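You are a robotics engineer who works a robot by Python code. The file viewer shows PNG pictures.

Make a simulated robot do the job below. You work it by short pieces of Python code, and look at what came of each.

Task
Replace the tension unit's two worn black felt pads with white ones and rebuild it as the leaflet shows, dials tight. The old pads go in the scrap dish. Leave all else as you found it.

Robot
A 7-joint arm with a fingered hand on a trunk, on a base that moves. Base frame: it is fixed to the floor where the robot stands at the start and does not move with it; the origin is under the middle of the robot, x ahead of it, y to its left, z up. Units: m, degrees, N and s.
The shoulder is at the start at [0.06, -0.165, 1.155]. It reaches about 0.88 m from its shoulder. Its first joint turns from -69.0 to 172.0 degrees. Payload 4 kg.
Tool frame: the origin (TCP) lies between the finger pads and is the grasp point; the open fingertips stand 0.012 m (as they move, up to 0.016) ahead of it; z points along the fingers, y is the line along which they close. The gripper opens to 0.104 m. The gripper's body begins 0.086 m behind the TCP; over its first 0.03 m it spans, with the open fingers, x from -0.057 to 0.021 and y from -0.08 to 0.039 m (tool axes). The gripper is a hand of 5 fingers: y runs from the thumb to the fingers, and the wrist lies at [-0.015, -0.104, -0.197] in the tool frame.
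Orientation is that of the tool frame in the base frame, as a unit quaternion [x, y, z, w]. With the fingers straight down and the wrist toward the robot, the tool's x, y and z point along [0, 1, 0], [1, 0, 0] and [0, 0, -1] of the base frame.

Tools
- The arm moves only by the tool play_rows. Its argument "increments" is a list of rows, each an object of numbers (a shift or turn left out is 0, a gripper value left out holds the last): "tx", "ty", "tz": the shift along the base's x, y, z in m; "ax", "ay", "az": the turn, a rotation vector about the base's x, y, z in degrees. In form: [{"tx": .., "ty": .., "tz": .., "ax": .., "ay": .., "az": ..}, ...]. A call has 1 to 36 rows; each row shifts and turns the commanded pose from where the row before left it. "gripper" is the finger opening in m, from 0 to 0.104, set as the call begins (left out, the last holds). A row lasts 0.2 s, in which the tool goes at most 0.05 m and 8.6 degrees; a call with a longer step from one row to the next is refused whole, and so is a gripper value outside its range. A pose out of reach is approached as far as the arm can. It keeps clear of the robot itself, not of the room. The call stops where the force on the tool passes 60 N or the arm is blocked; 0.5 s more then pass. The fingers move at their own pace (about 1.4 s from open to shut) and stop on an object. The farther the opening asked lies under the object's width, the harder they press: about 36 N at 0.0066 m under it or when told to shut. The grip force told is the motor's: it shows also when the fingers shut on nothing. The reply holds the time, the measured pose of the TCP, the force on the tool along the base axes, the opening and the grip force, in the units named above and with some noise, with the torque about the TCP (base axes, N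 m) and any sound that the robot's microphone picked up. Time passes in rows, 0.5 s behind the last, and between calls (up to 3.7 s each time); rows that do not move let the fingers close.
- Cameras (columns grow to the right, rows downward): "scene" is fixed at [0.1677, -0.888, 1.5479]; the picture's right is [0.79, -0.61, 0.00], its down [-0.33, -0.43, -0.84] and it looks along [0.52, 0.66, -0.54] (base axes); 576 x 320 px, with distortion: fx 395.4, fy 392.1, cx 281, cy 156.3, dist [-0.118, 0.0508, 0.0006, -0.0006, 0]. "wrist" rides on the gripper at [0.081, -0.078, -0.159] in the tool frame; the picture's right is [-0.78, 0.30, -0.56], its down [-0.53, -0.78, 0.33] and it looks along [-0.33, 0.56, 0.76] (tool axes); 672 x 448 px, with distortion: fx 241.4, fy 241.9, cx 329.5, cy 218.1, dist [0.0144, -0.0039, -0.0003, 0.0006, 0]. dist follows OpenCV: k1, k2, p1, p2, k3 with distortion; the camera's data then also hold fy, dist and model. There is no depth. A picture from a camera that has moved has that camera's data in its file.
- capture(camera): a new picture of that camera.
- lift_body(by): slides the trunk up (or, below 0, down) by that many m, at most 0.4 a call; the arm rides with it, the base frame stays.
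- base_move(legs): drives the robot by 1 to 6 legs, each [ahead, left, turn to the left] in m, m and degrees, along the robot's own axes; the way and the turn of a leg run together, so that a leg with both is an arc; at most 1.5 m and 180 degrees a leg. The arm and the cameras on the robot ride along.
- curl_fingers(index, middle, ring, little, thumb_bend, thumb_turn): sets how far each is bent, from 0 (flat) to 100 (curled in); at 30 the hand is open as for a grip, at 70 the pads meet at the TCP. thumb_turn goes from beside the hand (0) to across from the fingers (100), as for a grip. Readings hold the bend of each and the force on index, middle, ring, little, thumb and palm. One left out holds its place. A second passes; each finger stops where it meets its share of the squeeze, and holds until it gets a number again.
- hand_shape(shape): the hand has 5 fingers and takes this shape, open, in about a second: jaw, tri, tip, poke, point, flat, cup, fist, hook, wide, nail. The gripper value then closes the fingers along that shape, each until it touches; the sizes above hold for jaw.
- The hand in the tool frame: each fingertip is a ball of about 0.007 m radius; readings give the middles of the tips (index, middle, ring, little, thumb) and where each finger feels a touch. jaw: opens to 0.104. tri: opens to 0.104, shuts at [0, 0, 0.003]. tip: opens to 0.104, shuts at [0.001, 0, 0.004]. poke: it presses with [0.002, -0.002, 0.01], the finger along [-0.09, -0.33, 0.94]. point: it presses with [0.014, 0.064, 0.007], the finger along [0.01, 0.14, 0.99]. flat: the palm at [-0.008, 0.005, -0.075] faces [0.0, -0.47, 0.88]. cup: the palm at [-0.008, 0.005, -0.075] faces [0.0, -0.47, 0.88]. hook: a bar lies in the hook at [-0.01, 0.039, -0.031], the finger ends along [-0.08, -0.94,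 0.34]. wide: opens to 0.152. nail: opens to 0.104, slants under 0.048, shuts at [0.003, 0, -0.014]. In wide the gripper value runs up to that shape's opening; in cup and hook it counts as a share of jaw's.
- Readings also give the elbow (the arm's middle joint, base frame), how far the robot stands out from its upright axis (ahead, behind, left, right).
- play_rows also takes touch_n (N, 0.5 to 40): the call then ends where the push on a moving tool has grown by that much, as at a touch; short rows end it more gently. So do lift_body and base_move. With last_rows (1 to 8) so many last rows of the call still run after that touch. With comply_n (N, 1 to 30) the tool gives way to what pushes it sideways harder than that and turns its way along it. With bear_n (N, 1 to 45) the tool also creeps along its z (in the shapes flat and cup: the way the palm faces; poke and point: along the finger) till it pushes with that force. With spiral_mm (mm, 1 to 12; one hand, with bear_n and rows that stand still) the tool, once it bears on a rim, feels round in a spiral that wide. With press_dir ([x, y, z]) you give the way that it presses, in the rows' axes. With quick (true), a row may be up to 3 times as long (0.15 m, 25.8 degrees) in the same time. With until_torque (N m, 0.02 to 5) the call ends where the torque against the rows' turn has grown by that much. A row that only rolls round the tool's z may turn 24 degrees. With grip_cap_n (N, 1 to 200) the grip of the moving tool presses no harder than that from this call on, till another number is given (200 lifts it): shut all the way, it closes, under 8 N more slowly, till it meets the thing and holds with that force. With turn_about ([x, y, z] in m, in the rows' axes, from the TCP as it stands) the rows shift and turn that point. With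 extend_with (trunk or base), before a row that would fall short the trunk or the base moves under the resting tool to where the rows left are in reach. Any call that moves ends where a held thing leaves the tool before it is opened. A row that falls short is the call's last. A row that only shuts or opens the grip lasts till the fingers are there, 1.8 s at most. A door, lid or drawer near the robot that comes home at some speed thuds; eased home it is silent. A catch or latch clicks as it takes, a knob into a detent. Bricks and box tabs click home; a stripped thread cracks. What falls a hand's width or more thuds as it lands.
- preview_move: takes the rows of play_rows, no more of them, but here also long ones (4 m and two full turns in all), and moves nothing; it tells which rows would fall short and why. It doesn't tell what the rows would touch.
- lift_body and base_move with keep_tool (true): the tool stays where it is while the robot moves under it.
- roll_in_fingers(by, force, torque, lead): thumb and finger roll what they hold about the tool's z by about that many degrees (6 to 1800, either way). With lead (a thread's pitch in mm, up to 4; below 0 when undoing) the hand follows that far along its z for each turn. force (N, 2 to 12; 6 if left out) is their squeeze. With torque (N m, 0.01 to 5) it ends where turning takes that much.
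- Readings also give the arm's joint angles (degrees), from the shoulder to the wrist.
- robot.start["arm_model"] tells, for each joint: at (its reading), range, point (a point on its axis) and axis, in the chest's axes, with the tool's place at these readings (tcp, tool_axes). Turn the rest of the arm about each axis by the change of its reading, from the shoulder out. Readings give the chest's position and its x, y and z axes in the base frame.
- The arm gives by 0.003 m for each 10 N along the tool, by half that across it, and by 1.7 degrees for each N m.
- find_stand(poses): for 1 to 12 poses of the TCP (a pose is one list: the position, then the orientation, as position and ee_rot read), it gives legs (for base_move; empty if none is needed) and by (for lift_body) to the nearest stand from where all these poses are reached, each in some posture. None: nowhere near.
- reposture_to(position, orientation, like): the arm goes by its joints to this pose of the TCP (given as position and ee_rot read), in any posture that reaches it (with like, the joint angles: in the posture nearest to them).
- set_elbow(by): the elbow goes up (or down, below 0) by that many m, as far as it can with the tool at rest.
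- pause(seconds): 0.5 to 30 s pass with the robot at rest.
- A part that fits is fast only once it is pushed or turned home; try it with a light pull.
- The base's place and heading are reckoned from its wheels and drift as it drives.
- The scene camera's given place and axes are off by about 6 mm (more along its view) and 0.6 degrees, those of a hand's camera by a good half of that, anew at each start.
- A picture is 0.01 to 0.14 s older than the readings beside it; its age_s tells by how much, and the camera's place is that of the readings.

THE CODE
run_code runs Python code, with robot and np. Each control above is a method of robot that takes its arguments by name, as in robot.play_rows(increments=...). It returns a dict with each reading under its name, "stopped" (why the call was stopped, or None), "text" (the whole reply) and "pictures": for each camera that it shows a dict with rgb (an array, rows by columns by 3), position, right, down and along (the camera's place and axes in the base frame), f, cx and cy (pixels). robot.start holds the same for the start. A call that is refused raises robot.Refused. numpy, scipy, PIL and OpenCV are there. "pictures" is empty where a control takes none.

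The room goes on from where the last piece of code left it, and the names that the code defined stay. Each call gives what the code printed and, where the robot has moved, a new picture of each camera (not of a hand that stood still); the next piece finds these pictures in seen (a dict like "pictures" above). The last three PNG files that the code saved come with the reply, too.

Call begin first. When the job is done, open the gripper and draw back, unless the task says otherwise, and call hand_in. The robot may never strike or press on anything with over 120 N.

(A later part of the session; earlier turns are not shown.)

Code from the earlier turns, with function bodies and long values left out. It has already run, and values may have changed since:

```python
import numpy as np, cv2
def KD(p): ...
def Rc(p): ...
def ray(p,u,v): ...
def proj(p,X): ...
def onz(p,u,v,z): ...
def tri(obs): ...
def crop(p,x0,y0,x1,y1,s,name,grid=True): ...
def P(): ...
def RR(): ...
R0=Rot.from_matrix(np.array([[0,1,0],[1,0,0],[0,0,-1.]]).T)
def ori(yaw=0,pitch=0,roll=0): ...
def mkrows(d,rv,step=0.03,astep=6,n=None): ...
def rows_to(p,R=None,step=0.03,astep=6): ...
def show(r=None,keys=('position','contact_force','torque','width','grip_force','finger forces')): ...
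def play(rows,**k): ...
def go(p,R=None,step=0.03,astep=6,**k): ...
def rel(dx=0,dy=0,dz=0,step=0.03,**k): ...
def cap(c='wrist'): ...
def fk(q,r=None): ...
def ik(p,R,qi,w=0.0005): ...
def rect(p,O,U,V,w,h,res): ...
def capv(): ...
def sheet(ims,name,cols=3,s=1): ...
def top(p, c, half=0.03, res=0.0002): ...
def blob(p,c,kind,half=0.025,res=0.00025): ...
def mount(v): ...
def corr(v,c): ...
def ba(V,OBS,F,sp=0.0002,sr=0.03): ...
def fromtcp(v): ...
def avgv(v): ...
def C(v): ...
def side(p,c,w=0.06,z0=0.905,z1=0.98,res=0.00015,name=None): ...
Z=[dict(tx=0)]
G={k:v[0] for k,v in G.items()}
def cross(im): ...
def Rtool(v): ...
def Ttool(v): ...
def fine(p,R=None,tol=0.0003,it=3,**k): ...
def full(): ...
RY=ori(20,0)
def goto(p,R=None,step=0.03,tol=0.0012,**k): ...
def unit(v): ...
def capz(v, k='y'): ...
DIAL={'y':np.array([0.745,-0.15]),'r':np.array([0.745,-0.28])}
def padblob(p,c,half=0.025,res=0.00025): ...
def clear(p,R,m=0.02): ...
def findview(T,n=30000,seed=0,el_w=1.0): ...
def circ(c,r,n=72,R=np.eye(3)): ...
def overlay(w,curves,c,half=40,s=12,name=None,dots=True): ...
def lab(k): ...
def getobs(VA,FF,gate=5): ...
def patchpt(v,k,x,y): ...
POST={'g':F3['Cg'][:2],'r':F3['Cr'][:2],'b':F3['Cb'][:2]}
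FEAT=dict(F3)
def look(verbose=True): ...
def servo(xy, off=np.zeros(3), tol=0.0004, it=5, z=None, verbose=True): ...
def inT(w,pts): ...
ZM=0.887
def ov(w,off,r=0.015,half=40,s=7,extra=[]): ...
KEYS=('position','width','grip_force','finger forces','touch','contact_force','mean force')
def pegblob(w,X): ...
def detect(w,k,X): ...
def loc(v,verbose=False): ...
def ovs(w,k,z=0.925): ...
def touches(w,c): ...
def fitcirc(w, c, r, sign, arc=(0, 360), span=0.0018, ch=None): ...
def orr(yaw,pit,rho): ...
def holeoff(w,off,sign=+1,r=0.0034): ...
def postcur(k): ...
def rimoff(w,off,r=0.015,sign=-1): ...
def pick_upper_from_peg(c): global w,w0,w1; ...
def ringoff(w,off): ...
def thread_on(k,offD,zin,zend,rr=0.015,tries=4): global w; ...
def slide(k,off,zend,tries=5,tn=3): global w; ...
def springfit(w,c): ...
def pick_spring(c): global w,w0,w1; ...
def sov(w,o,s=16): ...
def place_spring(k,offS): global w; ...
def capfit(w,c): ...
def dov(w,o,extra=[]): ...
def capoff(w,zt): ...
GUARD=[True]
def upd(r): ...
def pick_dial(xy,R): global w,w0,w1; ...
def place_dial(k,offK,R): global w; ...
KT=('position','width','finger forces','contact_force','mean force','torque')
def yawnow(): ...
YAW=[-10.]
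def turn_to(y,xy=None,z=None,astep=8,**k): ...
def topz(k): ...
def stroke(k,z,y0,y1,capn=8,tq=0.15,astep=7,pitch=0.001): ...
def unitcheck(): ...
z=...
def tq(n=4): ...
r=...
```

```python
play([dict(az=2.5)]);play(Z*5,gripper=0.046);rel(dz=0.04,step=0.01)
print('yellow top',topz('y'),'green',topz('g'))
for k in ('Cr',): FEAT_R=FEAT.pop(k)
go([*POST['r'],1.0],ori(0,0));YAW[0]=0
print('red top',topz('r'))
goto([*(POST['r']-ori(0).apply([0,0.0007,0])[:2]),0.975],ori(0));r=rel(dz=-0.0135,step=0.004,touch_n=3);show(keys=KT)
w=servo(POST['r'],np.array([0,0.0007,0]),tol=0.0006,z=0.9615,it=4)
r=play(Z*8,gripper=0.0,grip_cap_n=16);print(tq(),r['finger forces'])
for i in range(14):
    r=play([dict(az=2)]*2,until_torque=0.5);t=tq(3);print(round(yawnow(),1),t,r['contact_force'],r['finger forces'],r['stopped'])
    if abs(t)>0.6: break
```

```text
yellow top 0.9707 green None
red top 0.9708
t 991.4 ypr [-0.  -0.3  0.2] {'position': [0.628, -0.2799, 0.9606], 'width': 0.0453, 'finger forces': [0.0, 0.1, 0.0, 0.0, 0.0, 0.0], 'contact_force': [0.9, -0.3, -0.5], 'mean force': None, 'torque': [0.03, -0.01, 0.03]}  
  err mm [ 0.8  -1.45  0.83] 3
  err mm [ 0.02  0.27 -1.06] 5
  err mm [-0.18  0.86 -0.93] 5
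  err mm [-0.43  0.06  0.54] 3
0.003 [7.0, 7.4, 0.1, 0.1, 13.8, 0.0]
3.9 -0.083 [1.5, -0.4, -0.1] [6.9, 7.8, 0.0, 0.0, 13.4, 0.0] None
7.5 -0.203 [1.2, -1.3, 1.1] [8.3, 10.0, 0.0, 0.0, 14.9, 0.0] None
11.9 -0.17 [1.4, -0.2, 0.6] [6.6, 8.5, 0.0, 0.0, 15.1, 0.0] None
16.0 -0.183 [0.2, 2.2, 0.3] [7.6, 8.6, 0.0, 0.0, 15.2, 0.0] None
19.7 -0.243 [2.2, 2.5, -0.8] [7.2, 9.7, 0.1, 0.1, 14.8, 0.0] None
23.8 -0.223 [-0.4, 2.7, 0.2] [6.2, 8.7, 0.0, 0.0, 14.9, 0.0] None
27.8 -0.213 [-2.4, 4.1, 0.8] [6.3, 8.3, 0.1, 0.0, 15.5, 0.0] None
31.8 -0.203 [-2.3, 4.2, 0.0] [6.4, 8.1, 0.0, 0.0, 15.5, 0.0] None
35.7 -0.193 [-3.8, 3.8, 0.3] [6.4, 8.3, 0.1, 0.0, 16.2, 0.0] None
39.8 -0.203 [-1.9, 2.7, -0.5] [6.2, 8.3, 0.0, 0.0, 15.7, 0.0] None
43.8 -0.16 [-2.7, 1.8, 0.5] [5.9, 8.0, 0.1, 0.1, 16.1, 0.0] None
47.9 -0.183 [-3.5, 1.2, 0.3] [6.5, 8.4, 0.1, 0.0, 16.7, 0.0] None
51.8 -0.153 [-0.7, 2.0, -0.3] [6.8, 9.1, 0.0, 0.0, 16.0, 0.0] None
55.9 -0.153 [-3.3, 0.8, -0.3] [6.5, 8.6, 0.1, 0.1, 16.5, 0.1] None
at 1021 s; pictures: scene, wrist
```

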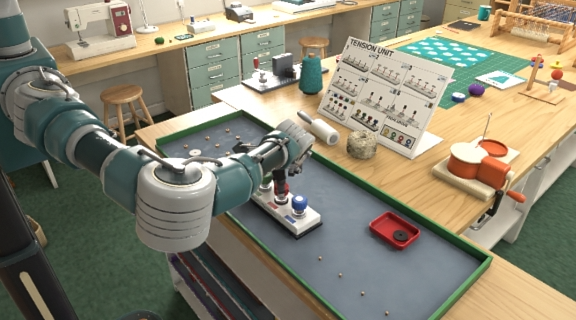

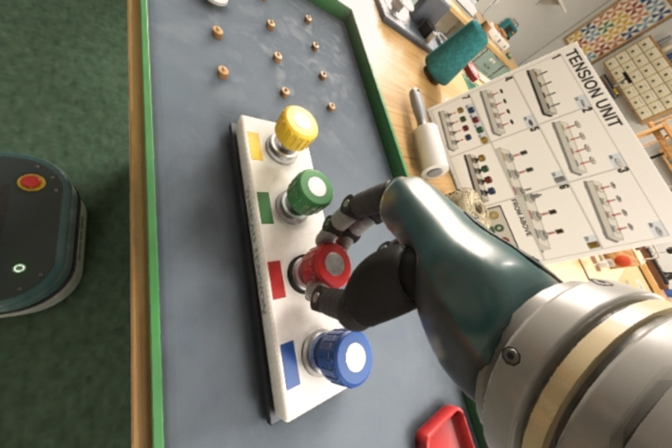

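```python
YAW[0]=56
print(robot.preview_move(increments=mkrows([0,0,0],[0,0,114],0.01,8))['text'][:150])
r=turn_to(150,None,P()[2]+0.0002,astep=6,until_torque=0.4);print(YAW,r['position'],r['contact_force'],r['torque'],r['joint angles'],r['elbow'],r['stopped'],topz('r'))
z=0.962
for i in range(4):
    r=stroke('r',z,-10,150,tq=0.3);z+=0.00045
    if r['stopped']: break
```

```text
every row is in reach
fingertips at the last pose, as now bent (base frame): [[0.608, -0.286, 0.958], [0.61, -0.268, 0.958], [0.637, -0.256, 1.027], [
[np.float64(149.9011276061771)] [0.6281, -0.2818, 0.961] [-2.8, -4.3, 1.0] [0.06, 0.07, -0.05] [76.6, 51.9, -85.4, 73.5, 113.3, -105.0, -125.7] [0.4269, -0.4186, 1.2054] None 0.9705
yaw 150.1 T [0.6287, -0.281, 0.9622] F [-0.9, -2.6, 2.2] tq 0.02 -0.03 [3.7, 4.7, 0.0, 0.1, 7.5, 0.0] top 0.9714 
yaw 150.2 T [0.6287, -0.281, 0.9621] F [2.0, -4.8, -0.8] tq 0.0 -0.05 [2.2, 2.6, 0.0, 0.1, 8.3, 0.0] top 0.9691 
yaw 150.2 T [0.6294, -0.2799, 0.964] F [-1.2, -5.6, 0.2] tq 0.03 -0.02 [2.9, 4.0, 0.0, 0.0, 8.0, 0.0] top 0.9723 
yaw 150.1 T [0.628, -0.28, 0.9645] F [-1.7, -1.9, 0.4] tq 0.02 -0.02 [3.7, 4.3, 0.0, 0.0, 6.6, 0.0] top 0.9726
at 1088 s; pictures: scene, wrist
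```

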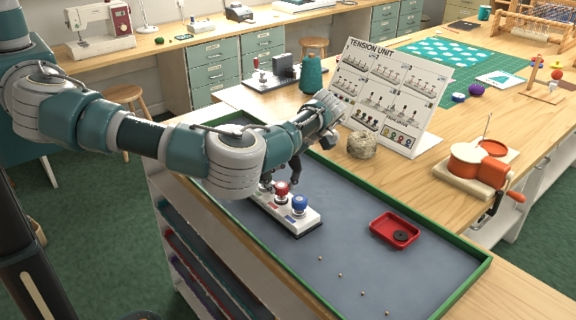

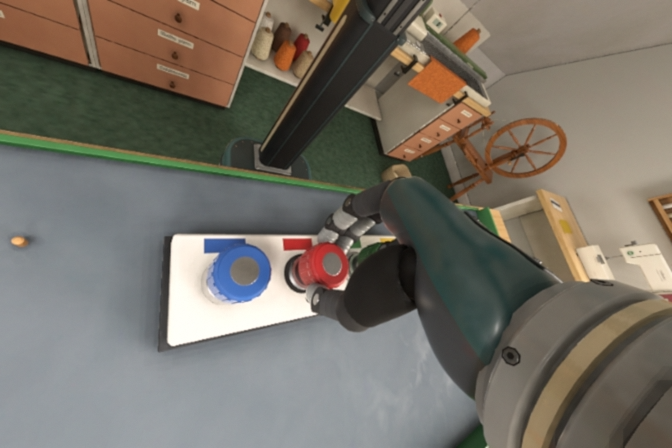

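```python
def pulltest():
    z0=P()[2];r=rel(dz=0.004,step=0.001,touch_n=3.5);r2=play(Z*3)
    print('  pull',round(P()[2]-z0,4),r2['mean force'],r['stopped'] is not None,topz('r'))
    free=(not r['stopped']) and r2['mean force'][2]>-1.5
    if not free: rel(dz=z0-P()[2],step=0.002)
    return free
z=0.9638
for i in range(6):
    r=stroke('r',z,-10,150,tq=0.3);z+=0.00045
    if r['stopped']: break
    if i>=3 and pulltest(): print('free');break
```

```text
yaw 150.3 T [0.6282, -0.2806, 0.9644] F [2.9, -4.7, 0.3] tq -0.03 -0.04 [2.3, 2.0, 0.0, 0.0, 8.9, 0.0] top 0.9728 
yaw 150.2 T [0.6285, -0.2816, 0.9649] F [-1.2, -2.6, 0.5] tq -0.01 -0.02 [3.8, 4.4, 0.0, 0.1, 7.7, 0.0] top 0.9734 
yaw 150.2 T [0.6289, -0.2808, 0.9643] F [0.7, -1.1, 1.7] tq -0.04 -0.03 [4.1, 2.1, 0.0, 0.0, 7.5, 0.0] top 0.9737 
yaw 150.0 T [0.6292, -0.2803, 0.9666] F [-3.0, -6.3, -0.8] tq 0.0 0.0 [2.3, 4.7, 0.0, 0.0, 7.7, 0.1] top 0.9745 
  pull 0.0001 [-1.34, -5.43, -0.19] True 0.9745
yaw 150.2 T [0.6288, -0.2811, 0.9657] F [0.1, 1.2, -0.2] tq -0.01 0.04 [4.7, 4.0, 0.0, 0.0, 8.1, 0.0] top 0.9742 
  pull 0.0022 [0.01, 0.05, -0.15] False 0.9776
free
at 1170 s; pictures: scene, wrist
```

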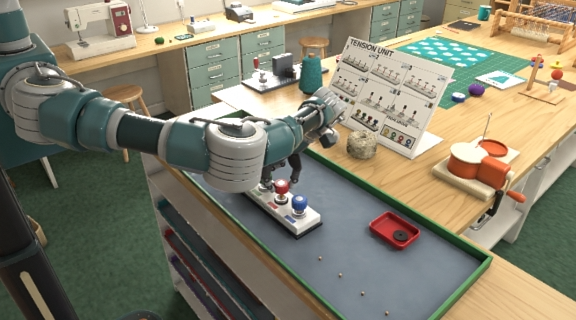

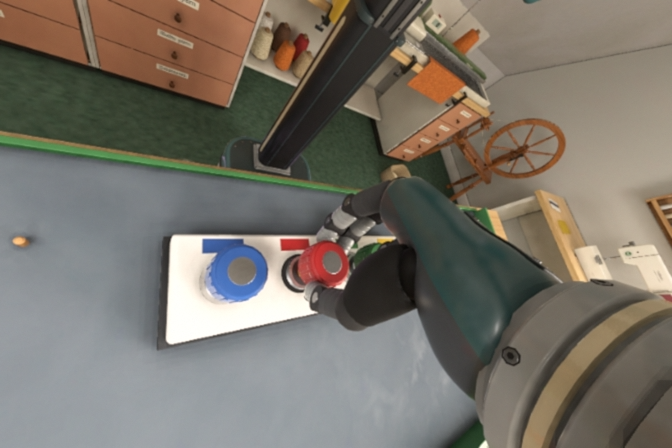

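```python
r=rel(dz=0.012,step=0.002,touch_n=4);show(keys=KT)
assert not r['stopped']
r=rel(dz=0.022,step=0.005);show(keys=KT)
w=look();i0=dov(w,np.array([0,0.0008,-0.009]),postcur('r'))
go([0.70,-0.28,1.0],step=0.012)
r=turn_to(30,DIAL['r'],0.96,astep=5);show(keys=KT+('joint angles',))
RK=ori(30,0)
goto([*DIAL['r'],0.912],RK,step=0.01)
r=rel(dz=-0.016,step=0.0015,touch_n=2.2);show(keys=KT)
w=look();sheet([i0,dov(w,np.array([0,0.0008,-0.009]))],'w2.png',cols=2)
```

```text
t 1172.2 ypr [150.    0.2  -0.4] {'position': [0.6291, -0.2804, 0.9798], 'width': 0.0289, 'finger forces': [5.0, 3.2, 0.0, 0.0, 8.1, 0.0], 'contact_force': [-0.6, 0.0, -0.2], 'mean force': None, 'torque': [0.02, 0.01, 0.0]}  
t 1173.5 ypr [150.    0.3  -0.3] {'position': [0.6288, -0.2808, 1.0022], 'width': 0.029, 'finger forces': [5.1, 3.2, 0.0, 0.0, 8.0, 0.1], 'contact_force': [-0.8, 0.4, -0.2], 'mean force': None, 'torque': [0.0, 0.03, -0.03]}  
loc [ 0.6289 -0.2807  1.0016] 3 [-0.86 -0.02 -0.07]
t 1180.7 ypr [30.1  0.2 -0.1] {'position': [0.7442, -0.2781, 0.9596], 'width': 0.0264, 'finger forces': [4.9, 3.5, 0.1, 0.2, 7.4, 0.0], 'contact_force': [0.0, 0.5, -0.1], 'mean force': [0.07, -0.19, -0.3], 'torque': [-0.05, -0.01, 0.03], 'joint angles': [74.7, 63.8, -85.9, 89.2, 86.2, -43.5, -5.5]}  
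t 1185.5 ypr [30.3  0.1 -0.1] {'position': [0.7443, -0.2803, 0.9023], 'width': 0.0257, 'finger forces': [4.9, 3.7, 0.1, 0.1, 7.8, 0.0], 'contact_force': [0.4, -0.1, 1.7], 'mean force': None, 'torque': [0.04, -0.02, 0.0]} STOP: stopped in row 11: the force on the tool changed by as much as was asked; the commanded pose now lies on the row's line, as far along as the tool got
loc [ 0.7449 -0.2798  0.9016] 0 [0. 0. 0.]
at 1185 s; pictures: scene, wrist, w2.png
```

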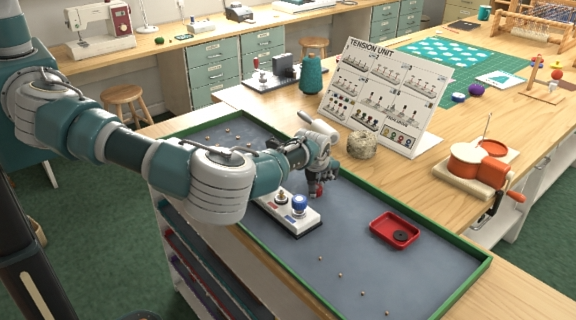

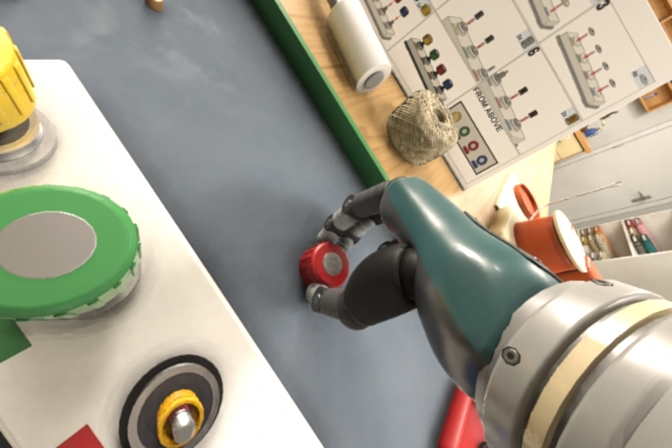

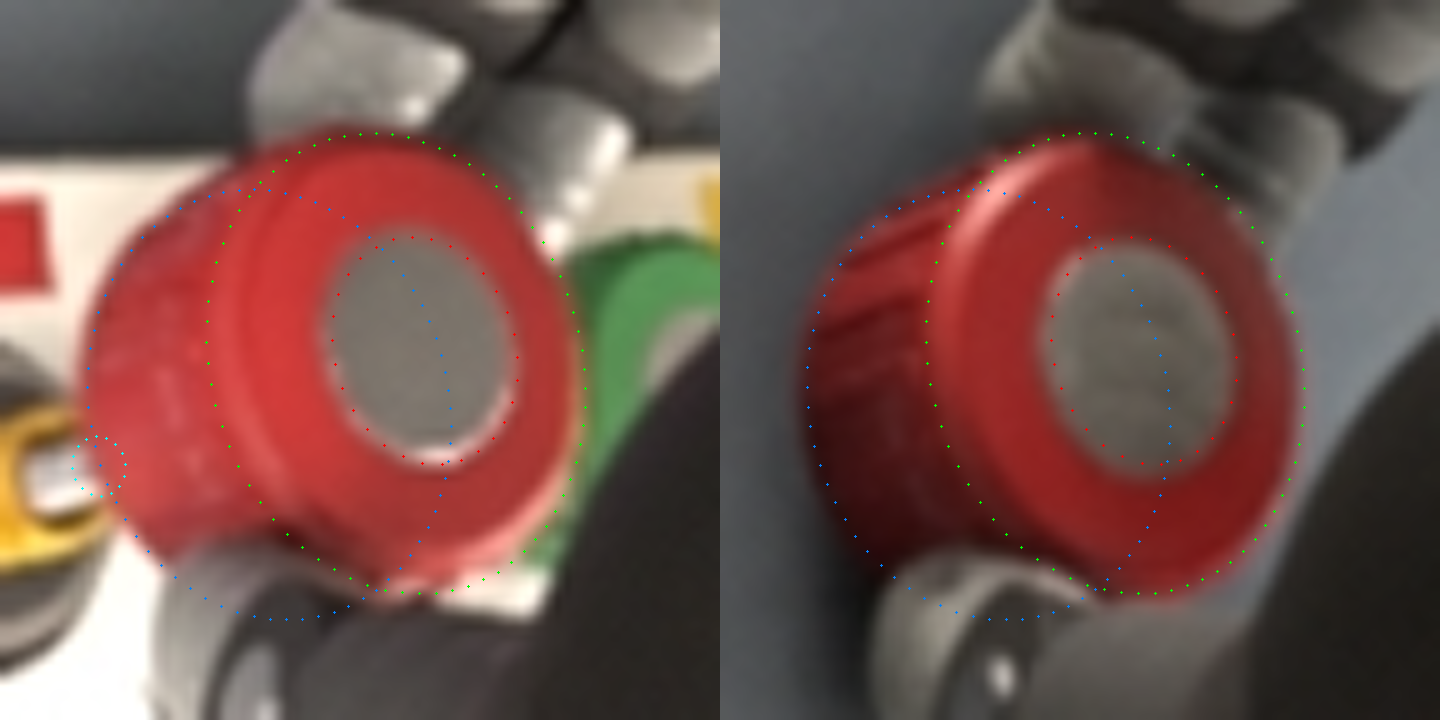

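```python
import inspect
print(P(), RR())
```

```text
[ 0.7443 -0.2803  0.9023] Rotation.from_matrix(array([[-0.5038,  0.8638, -0.001 ],
                            [ 0.8638,  0.5038, -0.0017],
                            [-0.001 , -0.0017, -1.    ]]))
at 1185 s; pictures: none, as the robot has not moved
```

```python
GUARD[0]=False
r=play(Z*6,gripper=0.052);show(keys=KEYS)
GUARD[0]=True
r=rel(dz=0.03,step=0.008);show(keys=KEYS)
r=rel(dz=0.09,step=0.02);show(keys=KEYS)
w=look()
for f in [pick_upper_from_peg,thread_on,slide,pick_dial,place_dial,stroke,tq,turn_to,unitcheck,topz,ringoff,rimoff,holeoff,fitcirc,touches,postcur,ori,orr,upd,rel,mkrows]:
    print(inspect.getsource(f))
```

```text
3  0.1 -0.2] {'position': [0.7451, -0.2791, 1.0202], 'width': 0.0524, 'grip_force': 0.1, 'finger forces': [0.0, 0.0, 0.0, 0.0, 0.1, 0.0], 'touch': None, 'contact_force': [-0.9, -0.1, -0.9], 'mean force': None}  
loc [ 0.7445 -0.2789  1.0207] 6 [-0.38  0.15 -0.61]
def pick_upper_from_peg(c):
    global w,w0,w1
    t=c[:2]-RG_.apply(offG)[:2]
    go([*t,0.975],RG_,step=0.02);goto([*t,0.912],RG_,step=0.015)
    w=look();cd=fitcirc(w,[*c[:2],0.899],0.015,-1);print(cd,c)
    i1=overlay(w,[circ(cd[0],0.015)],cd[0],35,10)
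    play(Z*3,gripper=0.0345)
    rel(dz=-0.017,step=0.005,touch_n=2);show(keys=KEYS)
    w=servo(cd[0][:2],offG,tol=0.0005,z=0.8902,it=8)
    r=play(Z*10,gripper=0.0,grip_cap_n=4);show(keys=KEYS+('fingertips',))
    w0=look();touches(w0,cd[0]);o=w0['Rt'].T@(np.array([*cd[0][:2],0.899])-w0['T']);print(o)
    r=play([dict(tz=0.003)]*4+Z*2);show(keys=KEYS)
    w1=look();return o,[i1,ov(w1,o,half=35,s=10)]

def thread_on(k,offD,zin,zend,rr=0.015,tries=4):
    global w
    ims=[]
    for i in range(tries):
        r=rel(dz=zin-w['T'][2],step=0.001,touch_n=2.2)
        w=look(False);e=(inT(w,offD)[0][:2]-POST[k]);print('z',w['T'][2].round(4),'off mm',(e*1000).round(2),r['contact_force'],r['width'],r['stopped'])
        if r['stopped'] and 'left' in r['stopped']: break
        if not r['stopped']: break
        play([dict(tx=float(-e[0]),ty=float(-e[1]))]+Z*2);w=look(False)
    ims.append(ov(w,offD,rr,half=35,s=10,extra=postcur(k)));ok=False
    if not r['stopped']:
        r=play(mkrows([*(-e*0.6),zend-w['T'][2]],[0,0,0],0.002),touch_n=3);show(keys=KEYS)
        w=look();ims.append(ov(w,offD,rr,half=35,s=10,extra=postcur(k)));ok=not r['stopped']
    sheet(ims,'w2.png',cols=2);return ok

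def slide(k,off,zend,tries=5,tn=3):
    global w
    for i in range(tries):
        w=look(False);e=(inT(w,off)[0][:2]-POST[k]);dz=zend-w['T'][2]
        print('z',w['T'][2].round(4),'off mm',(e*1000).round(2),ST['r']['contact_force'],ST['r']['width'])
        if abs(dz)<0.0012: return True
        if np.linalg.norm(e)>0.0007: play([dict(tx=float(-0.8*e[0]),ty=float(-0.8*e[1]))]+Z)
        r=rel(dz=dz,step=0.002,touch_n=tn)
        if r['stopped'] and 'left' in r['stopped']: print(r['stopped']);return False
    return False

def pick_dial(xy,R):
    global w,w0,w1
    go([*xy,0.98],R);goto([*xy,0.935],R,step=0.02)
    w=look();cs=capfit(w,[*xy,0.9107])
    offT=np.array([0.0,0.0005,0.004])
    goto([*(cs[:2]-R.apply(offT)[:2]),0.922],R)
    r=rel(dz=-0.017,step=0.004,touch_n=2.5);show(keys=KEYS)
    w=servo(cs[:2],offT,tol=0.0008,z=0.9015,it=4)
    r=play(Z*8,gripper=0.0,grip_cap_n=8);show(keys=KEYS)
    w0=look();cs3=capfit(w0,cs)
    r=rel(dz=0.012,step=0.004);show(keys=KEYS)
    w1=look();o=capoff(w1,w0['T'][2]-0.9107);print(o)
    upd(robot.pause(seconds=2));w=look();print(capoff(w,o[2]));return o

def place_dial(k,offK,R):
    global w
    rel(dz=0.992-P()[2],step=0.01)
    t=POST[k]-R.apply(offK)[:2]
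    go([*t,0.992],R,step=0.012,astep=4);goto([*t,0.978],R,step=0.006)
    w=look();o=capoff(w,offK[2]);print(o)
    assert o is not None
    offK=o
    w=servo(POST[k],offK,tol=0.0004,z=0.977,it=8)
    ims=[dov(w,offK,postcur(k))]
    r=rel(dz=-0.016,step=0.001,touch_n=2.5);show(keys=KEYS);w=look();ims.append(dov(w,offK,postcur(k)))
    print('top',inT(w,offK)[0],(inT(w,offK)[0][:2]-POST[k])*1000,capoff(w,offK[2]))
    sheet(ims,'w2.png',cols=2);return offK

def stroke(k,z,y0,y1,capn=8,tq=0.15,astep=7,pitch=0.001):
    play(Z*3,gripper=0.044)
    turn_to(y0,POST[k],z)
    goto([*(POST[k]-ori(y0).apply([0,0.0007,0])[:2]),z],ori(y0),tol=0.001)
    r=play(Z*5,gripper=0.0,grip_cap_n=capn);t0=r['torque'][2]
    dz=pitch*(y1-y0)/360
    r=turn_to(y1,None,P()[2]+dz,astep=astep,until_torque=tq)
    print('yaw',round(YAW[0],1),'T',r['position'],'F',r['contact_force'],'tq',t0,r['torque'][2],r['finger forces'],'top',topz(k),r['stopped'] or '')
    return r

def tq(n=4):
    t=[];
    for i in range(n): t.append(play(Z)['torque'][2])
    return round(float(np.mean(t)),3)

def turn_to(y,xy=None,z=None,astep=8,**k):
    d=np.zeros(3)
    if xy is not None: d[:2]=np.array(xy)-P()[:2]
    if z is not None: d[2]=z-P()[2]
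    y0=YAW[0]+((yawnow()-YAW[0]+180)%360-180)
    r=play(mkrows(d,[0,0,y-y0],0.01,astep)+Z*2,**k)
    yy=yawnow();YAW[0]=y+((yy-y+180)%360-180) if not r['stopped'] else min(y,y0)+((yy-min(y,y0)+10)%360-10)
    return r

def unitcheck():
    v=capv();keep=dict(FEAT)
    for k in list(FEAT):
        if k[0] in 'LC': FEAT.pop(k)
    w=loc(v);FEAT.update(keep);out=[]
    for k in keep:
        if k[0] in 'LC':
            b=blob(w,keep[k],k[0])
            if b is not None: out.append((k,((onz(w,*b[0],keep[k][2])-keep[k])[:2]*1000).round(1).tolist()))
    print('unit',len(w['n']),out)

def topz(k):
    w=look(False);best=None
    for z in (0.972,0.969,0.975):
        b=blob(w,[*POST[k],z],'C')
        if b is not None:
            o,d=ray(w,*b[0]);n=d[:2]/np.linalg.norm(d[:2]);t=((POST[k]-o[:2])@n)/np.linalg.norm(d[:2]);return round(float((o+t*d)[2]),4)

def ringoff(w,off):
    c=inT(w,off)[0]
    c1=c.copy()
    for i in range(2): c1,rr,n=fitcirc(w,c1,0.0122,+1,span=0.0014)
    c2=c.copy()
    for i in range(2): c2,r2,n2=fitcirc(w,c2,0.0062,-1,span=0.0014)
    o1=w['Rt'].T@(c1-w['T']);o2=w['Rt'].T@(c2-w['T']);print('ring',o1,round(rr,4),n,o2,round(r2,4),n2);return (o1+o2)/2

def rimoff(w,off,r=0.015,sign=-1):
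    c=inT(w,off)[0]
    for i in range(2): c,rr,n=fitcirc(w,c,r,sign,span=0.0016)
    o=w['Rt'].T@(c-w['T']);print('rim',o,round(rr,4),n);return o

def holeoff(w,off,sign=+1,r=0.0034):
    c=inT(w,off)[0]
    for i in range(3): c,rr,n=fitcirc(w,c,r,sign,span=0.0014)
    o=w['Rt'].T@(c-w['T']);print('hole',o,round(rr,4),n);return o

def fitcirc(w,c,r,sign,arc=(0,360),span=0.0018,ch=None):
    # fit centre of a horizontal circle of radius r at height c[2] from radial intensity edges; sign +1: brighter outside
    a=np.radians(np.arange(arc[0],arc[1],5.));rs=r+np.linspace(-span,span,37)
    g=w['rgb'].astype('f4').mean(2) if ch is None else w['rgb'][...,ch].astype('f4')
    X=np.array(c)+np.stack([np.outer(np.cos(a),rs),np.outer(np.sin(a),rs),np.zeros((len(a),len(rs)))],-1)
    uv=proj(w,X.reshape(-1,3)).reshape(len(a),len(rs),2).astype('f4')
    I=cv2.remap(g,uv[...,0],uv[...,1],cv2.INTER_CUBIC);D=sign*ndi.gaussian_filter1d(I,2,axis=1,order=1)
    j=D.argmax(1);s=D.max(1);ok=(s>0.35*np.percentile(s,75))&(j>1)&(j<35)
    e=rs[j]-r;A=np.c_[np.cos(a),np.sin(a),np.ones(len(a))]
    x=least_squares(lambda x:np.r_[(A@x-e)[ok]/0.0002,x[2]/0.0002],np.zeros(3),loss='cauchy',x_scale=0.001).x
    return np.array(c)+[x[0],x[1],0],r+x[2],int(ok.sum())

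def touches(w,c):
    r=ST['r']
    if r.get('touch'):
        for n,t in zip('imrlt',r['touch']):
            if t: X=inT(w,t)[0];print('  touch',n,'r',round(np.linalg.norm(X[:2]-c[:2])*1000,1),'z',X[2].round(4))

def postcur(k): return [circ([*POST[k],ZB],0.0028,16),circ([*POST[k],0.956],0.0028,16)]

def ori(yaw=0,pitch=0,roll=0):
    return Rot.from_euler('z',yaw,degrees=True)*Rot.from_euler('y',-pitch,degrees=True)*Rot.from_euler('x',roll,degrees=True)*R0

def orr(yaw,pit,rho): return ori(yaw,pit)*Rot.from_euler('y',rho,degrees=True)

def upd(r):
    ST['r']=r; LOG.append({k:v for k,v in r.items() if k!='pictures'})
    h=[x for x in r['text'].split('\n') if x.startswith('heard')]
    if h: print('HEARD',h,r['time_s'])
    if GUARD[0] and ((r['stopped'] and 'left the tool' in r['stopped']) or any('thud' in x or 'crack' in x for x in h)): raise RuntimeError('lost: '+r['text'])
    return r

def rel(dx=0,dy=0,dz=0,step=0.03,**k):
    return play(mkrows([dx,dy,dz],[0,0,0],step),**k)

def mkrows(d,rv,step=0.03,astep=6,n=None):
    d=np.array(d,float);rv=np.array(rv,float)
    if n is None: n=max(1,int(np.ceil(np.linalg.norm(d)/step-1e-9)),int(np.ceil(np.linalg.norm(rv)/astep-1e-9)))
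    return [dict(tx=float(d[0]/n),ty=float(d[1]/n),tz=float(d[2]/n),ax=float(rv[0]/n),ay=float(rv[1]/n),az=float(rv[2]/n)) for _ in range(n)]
at 1191 s; pictures: scene, wrist
```

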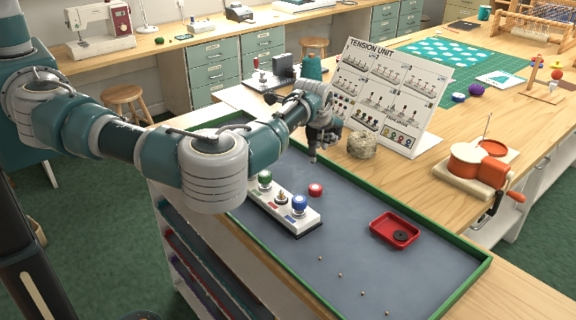

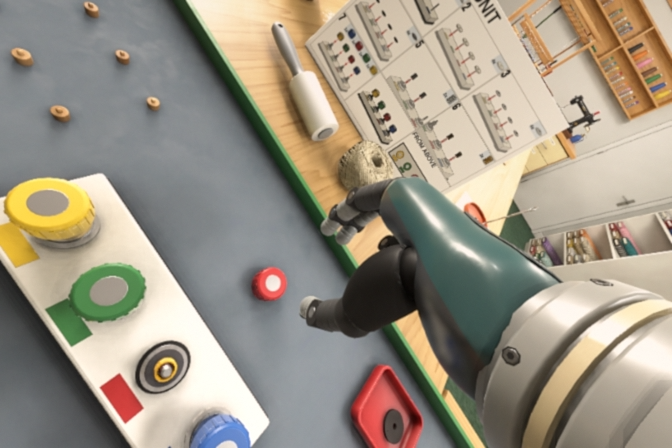

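```python
upd(robot.hand_shape(shape='tip'));play(Z*4,gripper=0.028)
k='r'
go([*POST[k],1.02],RY,step=0.025);goto([*POST[k],0.98],RY,step=0.012)
w=servo(POST[k],np.array([0.0003,0,0.004]),tol=0.0007,z=0.978,it=4)
i0=overlay(w,[circ([*POST[k],0.948],0.0066,30),circ([*POST[k],0.932],0.015)]+postcur(k),[*POST[k],0.94],40,10)
r=rel(dz=-0.022,step=0.003,touch_n=2);show(keys=KEYS)
w=look()
i1=overlay(w,[circ([*POST[k],0.948],0.0066,30),circ([*POST[k],0.932],0.015)]+postcur(k),[*POST[k],0.94],40,10)
sheet([i0,i1],'w2.png',cols=2)
```

```text
err mm [ 0.78  0.61 -2.01] 8
  err mm [0.24 0.63 0.99] 7
  err mm [-0.69  0.23  0.77] 8
  err mm [-0.24 -1.01  0.03] 8
  err mm [ 0.3  -0.87 -0.22] 8
t 1202.0 ypr [20.2  0.5 -0.1] {'position': [0.6297, -0.28, 0.9554], 'width': 0.0272, 'grip_force': 0.0, 'finger forces': [0.0, 0.0, 0.1, 0.1, 0.1, 0.0], 'touch': None, 'contact_force': [-0.5, 0.1, -0.5], 'mean force': None}  
loc [ 0.6286 -0.2801  0.9556] 6 [-0.11  0.16 -0.88]
at 1202 s; pictures: scene, wrist, w2.png
```

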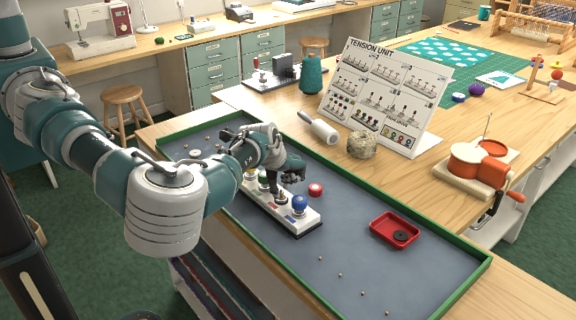

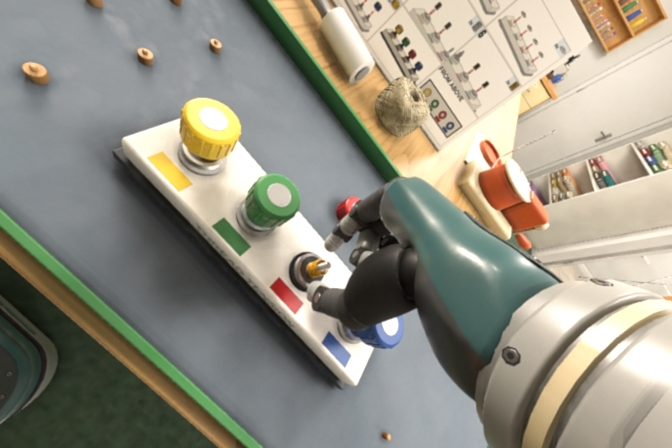

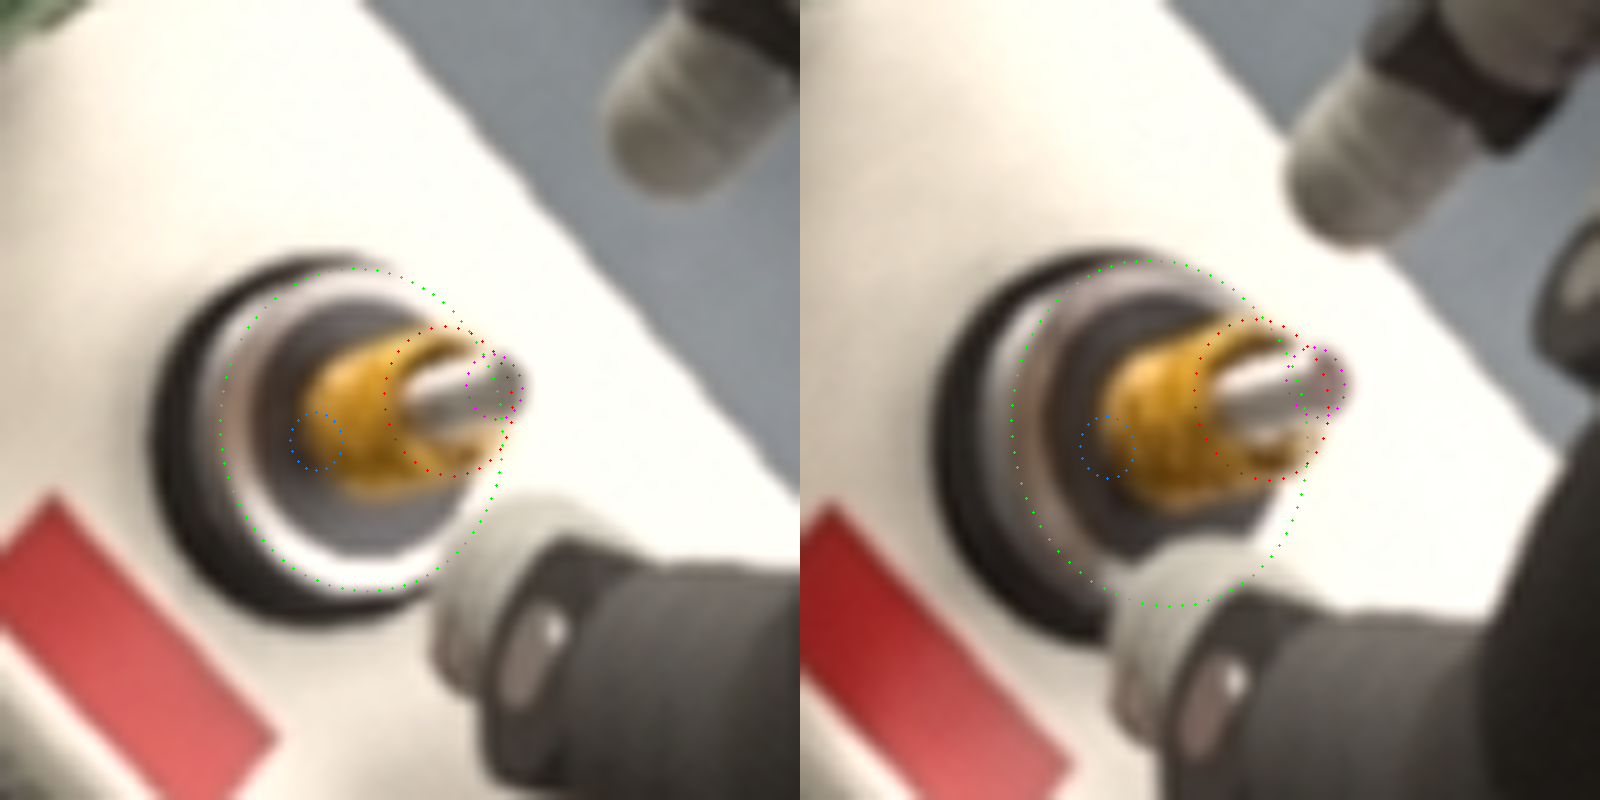

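```python
r=rel(dz=-0.010,step=0.003,touch_n=2);show(keys=KEYS)
assert not r['stopped']
w=servo(POST[k],np.array([0.0003,0,0.004]),tol=0.0006,z=0.9445,it=5)
r=play(Z*8,gripper=0.0,grip_cap_n=4);show(keys=KEYS)
w0=look();o=w0['Rt'].T@(np.array([*POST[k],0.932])-w0['T']);print(o)
def so(w,offS): return overlay(w,[inT(w,circ(offS,0.0066,30)),inT(w,circ(offS-[0,0,0.016],0.0066,30))]+postcur(k),inT(w,offS)[0],28,10)
r=play([dict(tz=0.003)]*4+Z);show(keys=KEYS);w1=look()
ims=[so(w0,o),so(w1,o)]
r=play([dict(tz=0.004)]*7+Z);show(keys=KEYS);w=look();ims.append(so(w,o))
sheet(ims,'w2.png',cols=3)
```

```text
t 1203.1 ypr [20.2  0.5 -0.1] {'position': [0.6286, -0.2797, 0.9468], 'width': 0.0272, 'grip_force': 0.0, 'finger forces': [0.0, 0.0, 0.1, 0.1, 0.0, 0.0], 'touch': None, 'contact_force': [-0.7, -0.5, -0.2], 'mean force': None}  
  err mm [ 0.74 -0.77 -1.26] 5
  err mm [ 0.1   0.48 -0.48] 6
t 1206.2 ypr [20.2  0.5 -0.1] {'position': [0.6296, -0.28, 0.9462], 'width': 0.0056, 'grip_force': 3.8, 'finger forces': [5.6, 0.1, 0.0, 0.0, 5.0, 0.0], 'touch': [[0.0014, 0.0055, 0.0053], None, None, None, [-0.0004, -0.0074, 0.0031]], 'contact_force': [1.5, 0.5, 1.2], 'mean force': [-0.06, -0.01, 0.35]}  
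loc [ 0.6294 -0.2807  0.9454] 6 [ 0.06 -0.02 -0.12]
[0.0007 0.0002 0.0134]
t 1207.5 ypr [20.2  0.5 -0.1] {'position': [0.6288, -0.2787, 0.9554], 'width': 0.0052, 'grip_force': 4.1, 'finger forces': [5.5, 0.0, 0.0, 0.0, 4.2, 0.0], 'touch': [[0.0006, 0.0049, 0.0048], None, None, None, [-0.001, -0.0069, 0.0032]], 'contact_force': [1.7, 0.1, 0.0], 'mean force': None}  
loc [ 0.629  -0.28    0.9558] 6 [ 0.66  0.07 -0.29]
t 1209.3 ypr [20.4  0.5 -0.2] {'position': [0.6303, -0.2809, 0.9839], 'width': 0.0053, 'grip_force': 4.3, 'finger forces': [4.9, 0.0, 0.0, 0.0, 4.8, 0.0], 'touch': [[0.0008, 0.0052, 0.0049], None, None, None, [0.0003, -0.0079, 0.0031]], 'contact_force': [0.0, 0.2, -1.4], 'mean force': None}  
loc [ 0.6295 -0.2801  0.9848] 8 [ 0.11 -0.08 -0.93]
at 1209 s; pictures: scene, wrist, w2.png
```

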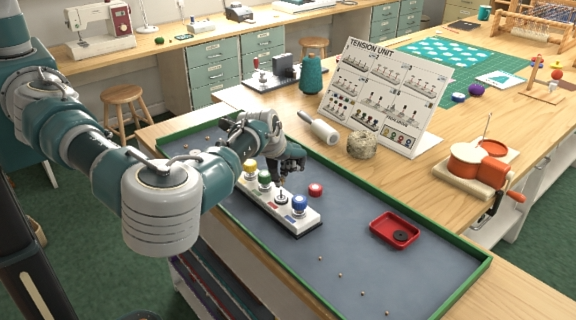

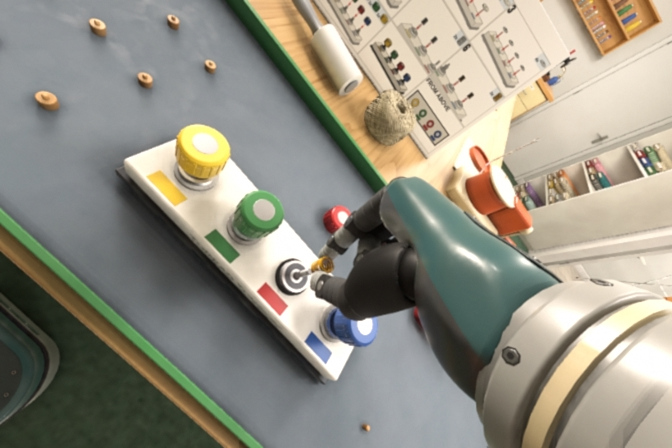

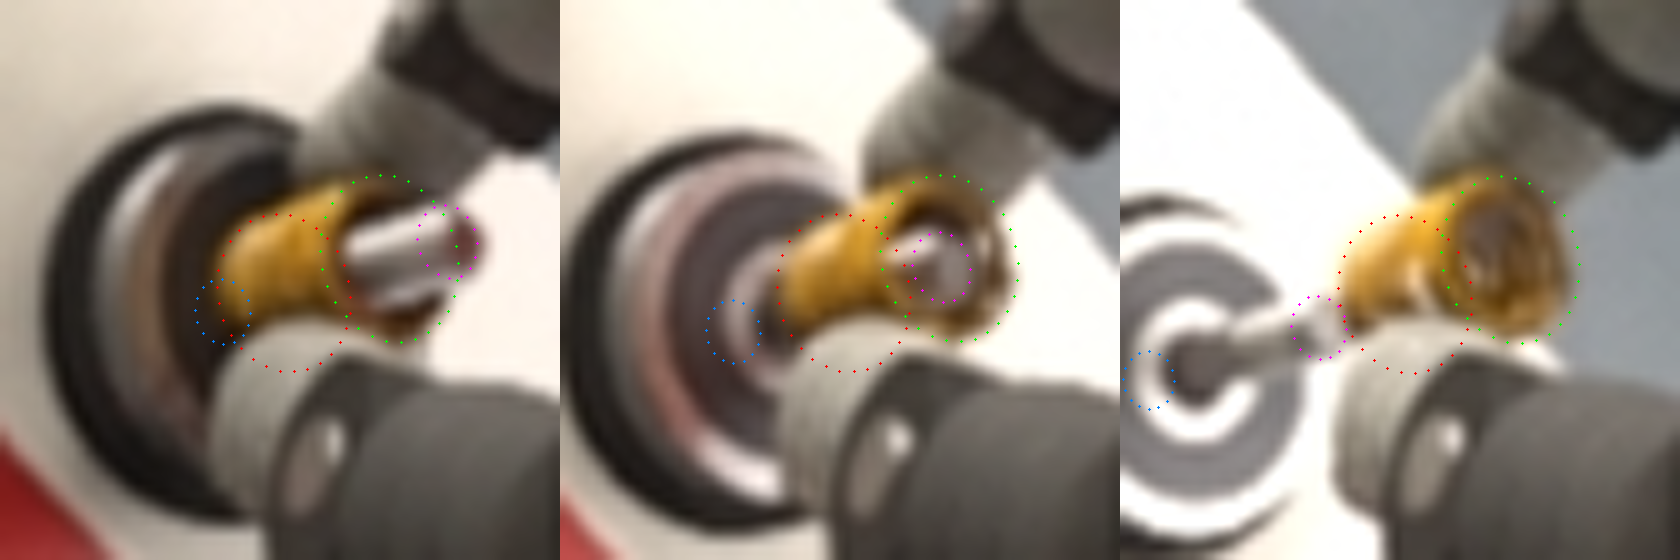

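```python
offS=np.array([0.0004,0.0008,0.0134])
c=np.array(G['s0']);print(c)
rel(dz=0.035,step=0.012)
t=c[:2]-RY.apply(offS)[:2]
go([*t,1.02],RY,step=0.02);goto([*t,0.93],RY,step=0.012)
w=look();cs2=springfit(w,inT(w,offS)[0]);print(w['Rt'].T@(cs2-w['T']))
def sp(w,offS): return overlay(w,[inT(w,circ(offS,0.0066,30)),inT(w,circ(offS-[0,0,0.016],0.0066,30)),circ([*c[:2],ZM],0.002,12),circ([*c[:2],ZM+0.008],0.002,12)],inT(w,offS)[0],32,10)
ims=[sp(w,offS)]
w=servo(c[:2],offS,tol=0.0005,z=0.915,it=6);ims.append(sp(w,offS))
sheet(ims,'w2.png',cols=2);show(keys=KEYS)
```

```text
[ 0.5957 -0.4634  0.8957]
loc [ 0.5942 -0.4638  0.93  ] 2 [ 0.44  0.15 -0.09]
spring top [ 0.5961 -0.4635  0.9166] 0.0042 52
[-0.0004  0.0019  0.0134]
  err mm [  0.92  -0.25 -14.98] 2
  err mm [0.58 0.03 0.59] 2
  err mm [0.55 0.13 0.29] 2
  err mm [ 0.01  0.53 -0.22] 2
  err mm [ 0.37  0.78 -0.34] 2
  err mm [ 0.43  0.23 -0.34] 2
t 1219.5 ypr [20.4 -0.1  0.1] {'position': [0.5962, -0.4646, 0.9162], 'width': 0.0042, 'grip_force': 4.1, 'finger forces': [4.5, 0.0, 0.0, 0.0, 4.5, 0.0], 'touch': [[0.001, 0.0041, 0.0049], None, None, None, [-0.0005, -0.0087, 0.0031]], 'contact_force': [-0.5, -0.7, 0.9], 'mean force': None}
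at 1220 s; pictures: scene, wrist, w2.png
```

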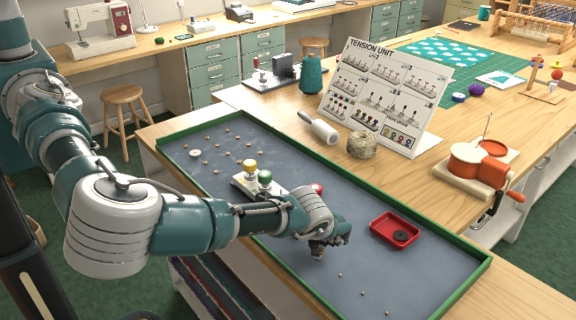

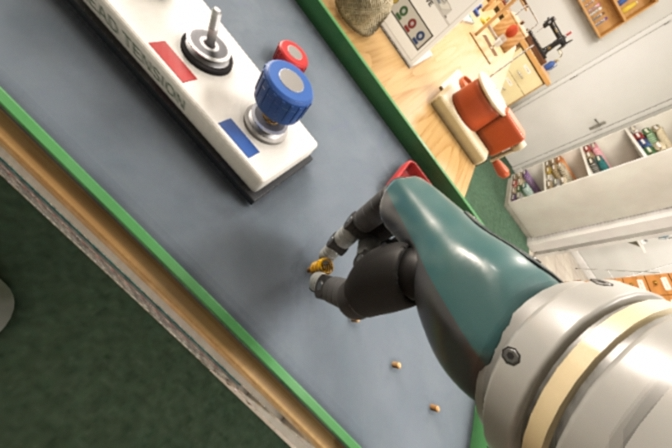

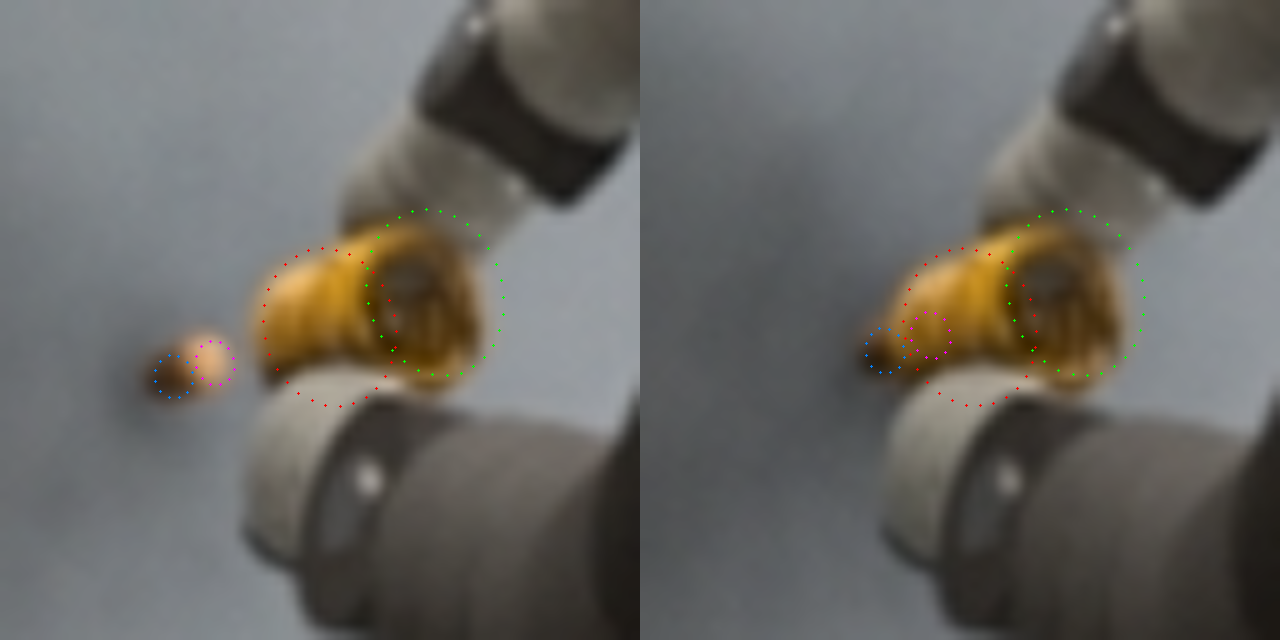

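```python
r=rel(dz=-0.017,step=0.001,touch_n=1.8);show(keys=KEYS)
w=look();ims=[sp(w,offS)]
sheet(ims,'w2.png',cols=1)
```

```text
t 1223.6 ypr [20.4 -0.1  0.1] {'position': [0.596, -0.4638, 0.9007], 'width': 0.004, 'grip_force': 3.5, 'finger forces': [5.0, 0.1, 0.0, 0.1, 5.1, 0.0], 'touch': [[0.0005, 0.0043, 0.0061], None, None, None, [0.0004, -0.0079, 0.0025]], 'contact_force': [-0.3, 0.3, 1.6], 'mean force': None} STOP: stopped in row 17: the force on the tool changed by as much as was asked; the commanded pose now lies on the row's line, as far along as the tool got
loc [ 0.5969 -0.4637  0.9005] 0 [0. 0. 0.]
at 1224 s; pictures: scene, wrist, w2.png
```

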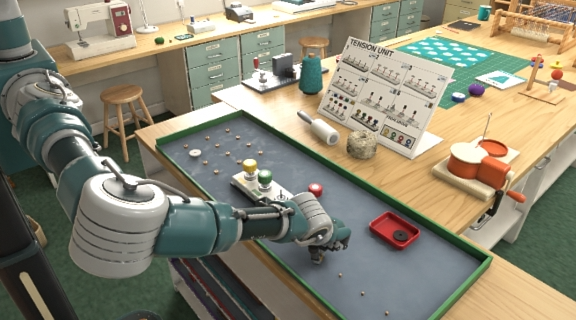

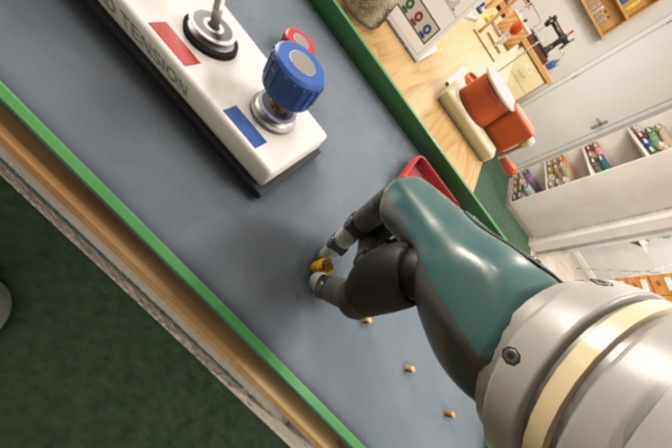

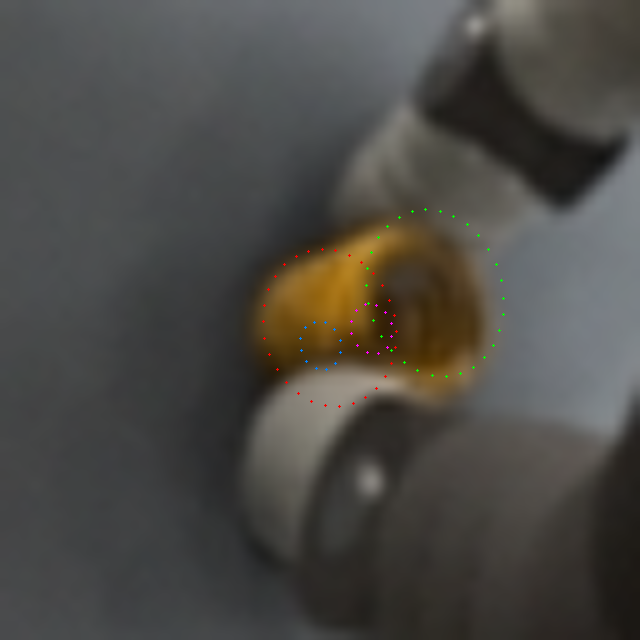

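```python
GUARD[0]=False
play(Z*5,gripper=0.03);GUARD[0]=True
rel(dz=0.025,step=0.006);w=look()
cs=springfit(w,[*c[:2],ZM+0.016]);i0=overlay(w,[circ(cs,0.0066,30),circ(cs-[0,0,0.016],0.0066,30)],cs,25,12)
rel(dz=0.095,step=0.025)
upd(robot.hand_shape(shape='nail'));play(Z*4,gripper=0.036)
RU=ori(30,-0.8);offU=np.array([0.002,-0.0002,-0.006])
t=POST[k]-RU.apply(offU)[:2]
go([*t,1.02],RU,step=0.025);goto([*t,0.975],RU,step=0.012)
w=servo(POST[k],offU,tol=0.0008,z=0.972,it=3)
cu=fitcirc(w,[*POST[k],0.932],0.0122,+1,span=0.0014);print(cu,POST[k])
i1=ovs(w,k,0.932)
show(keys=KEYS+('fingertips',))
sheet([i0,i1],'w2.png',cols=2)
```

```text
loc [ 0.5946 -0.4635  0.9239] 2 [-0.27 -0.06 -0.44]
spring top [ 0.5938 -0.4627  0.903 ] 0.0049 72
  err mm [ 1.39 -0.18 -3.45] 8
  err mm [-0.31 -0.7   0.11] 8
(array([ 0.6287, -0.2802,  0.932 ]), np.float64(0.012273451532744688), 65) [ 0.6292 -0.28  ]
t 1236.9 ypr [30.4  0.8 -0.2] {'position': [0.6313, -0.2805, 0.9709], 'width': 0.0357, 'grip_force': 0.2, 'finger forces': [0.0, 0.0, 0.0, 0.0, 0.0, 0.1], 'touch': None, 'contact_force': [-0.5, -0.6, 0.0], 'mean force': None, 'fingertips': [[0.0012, 0.0253, -0.0141], [-0.0096, -0.0046, -0.0466], [-0.0257, -0.007, -0.0558], [-0.0359, -0.0076, -0.0617], [0.0013, -0.0271, -0.0151]]}
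at 1237 s; pictures: scene, wrist, w2.png
```

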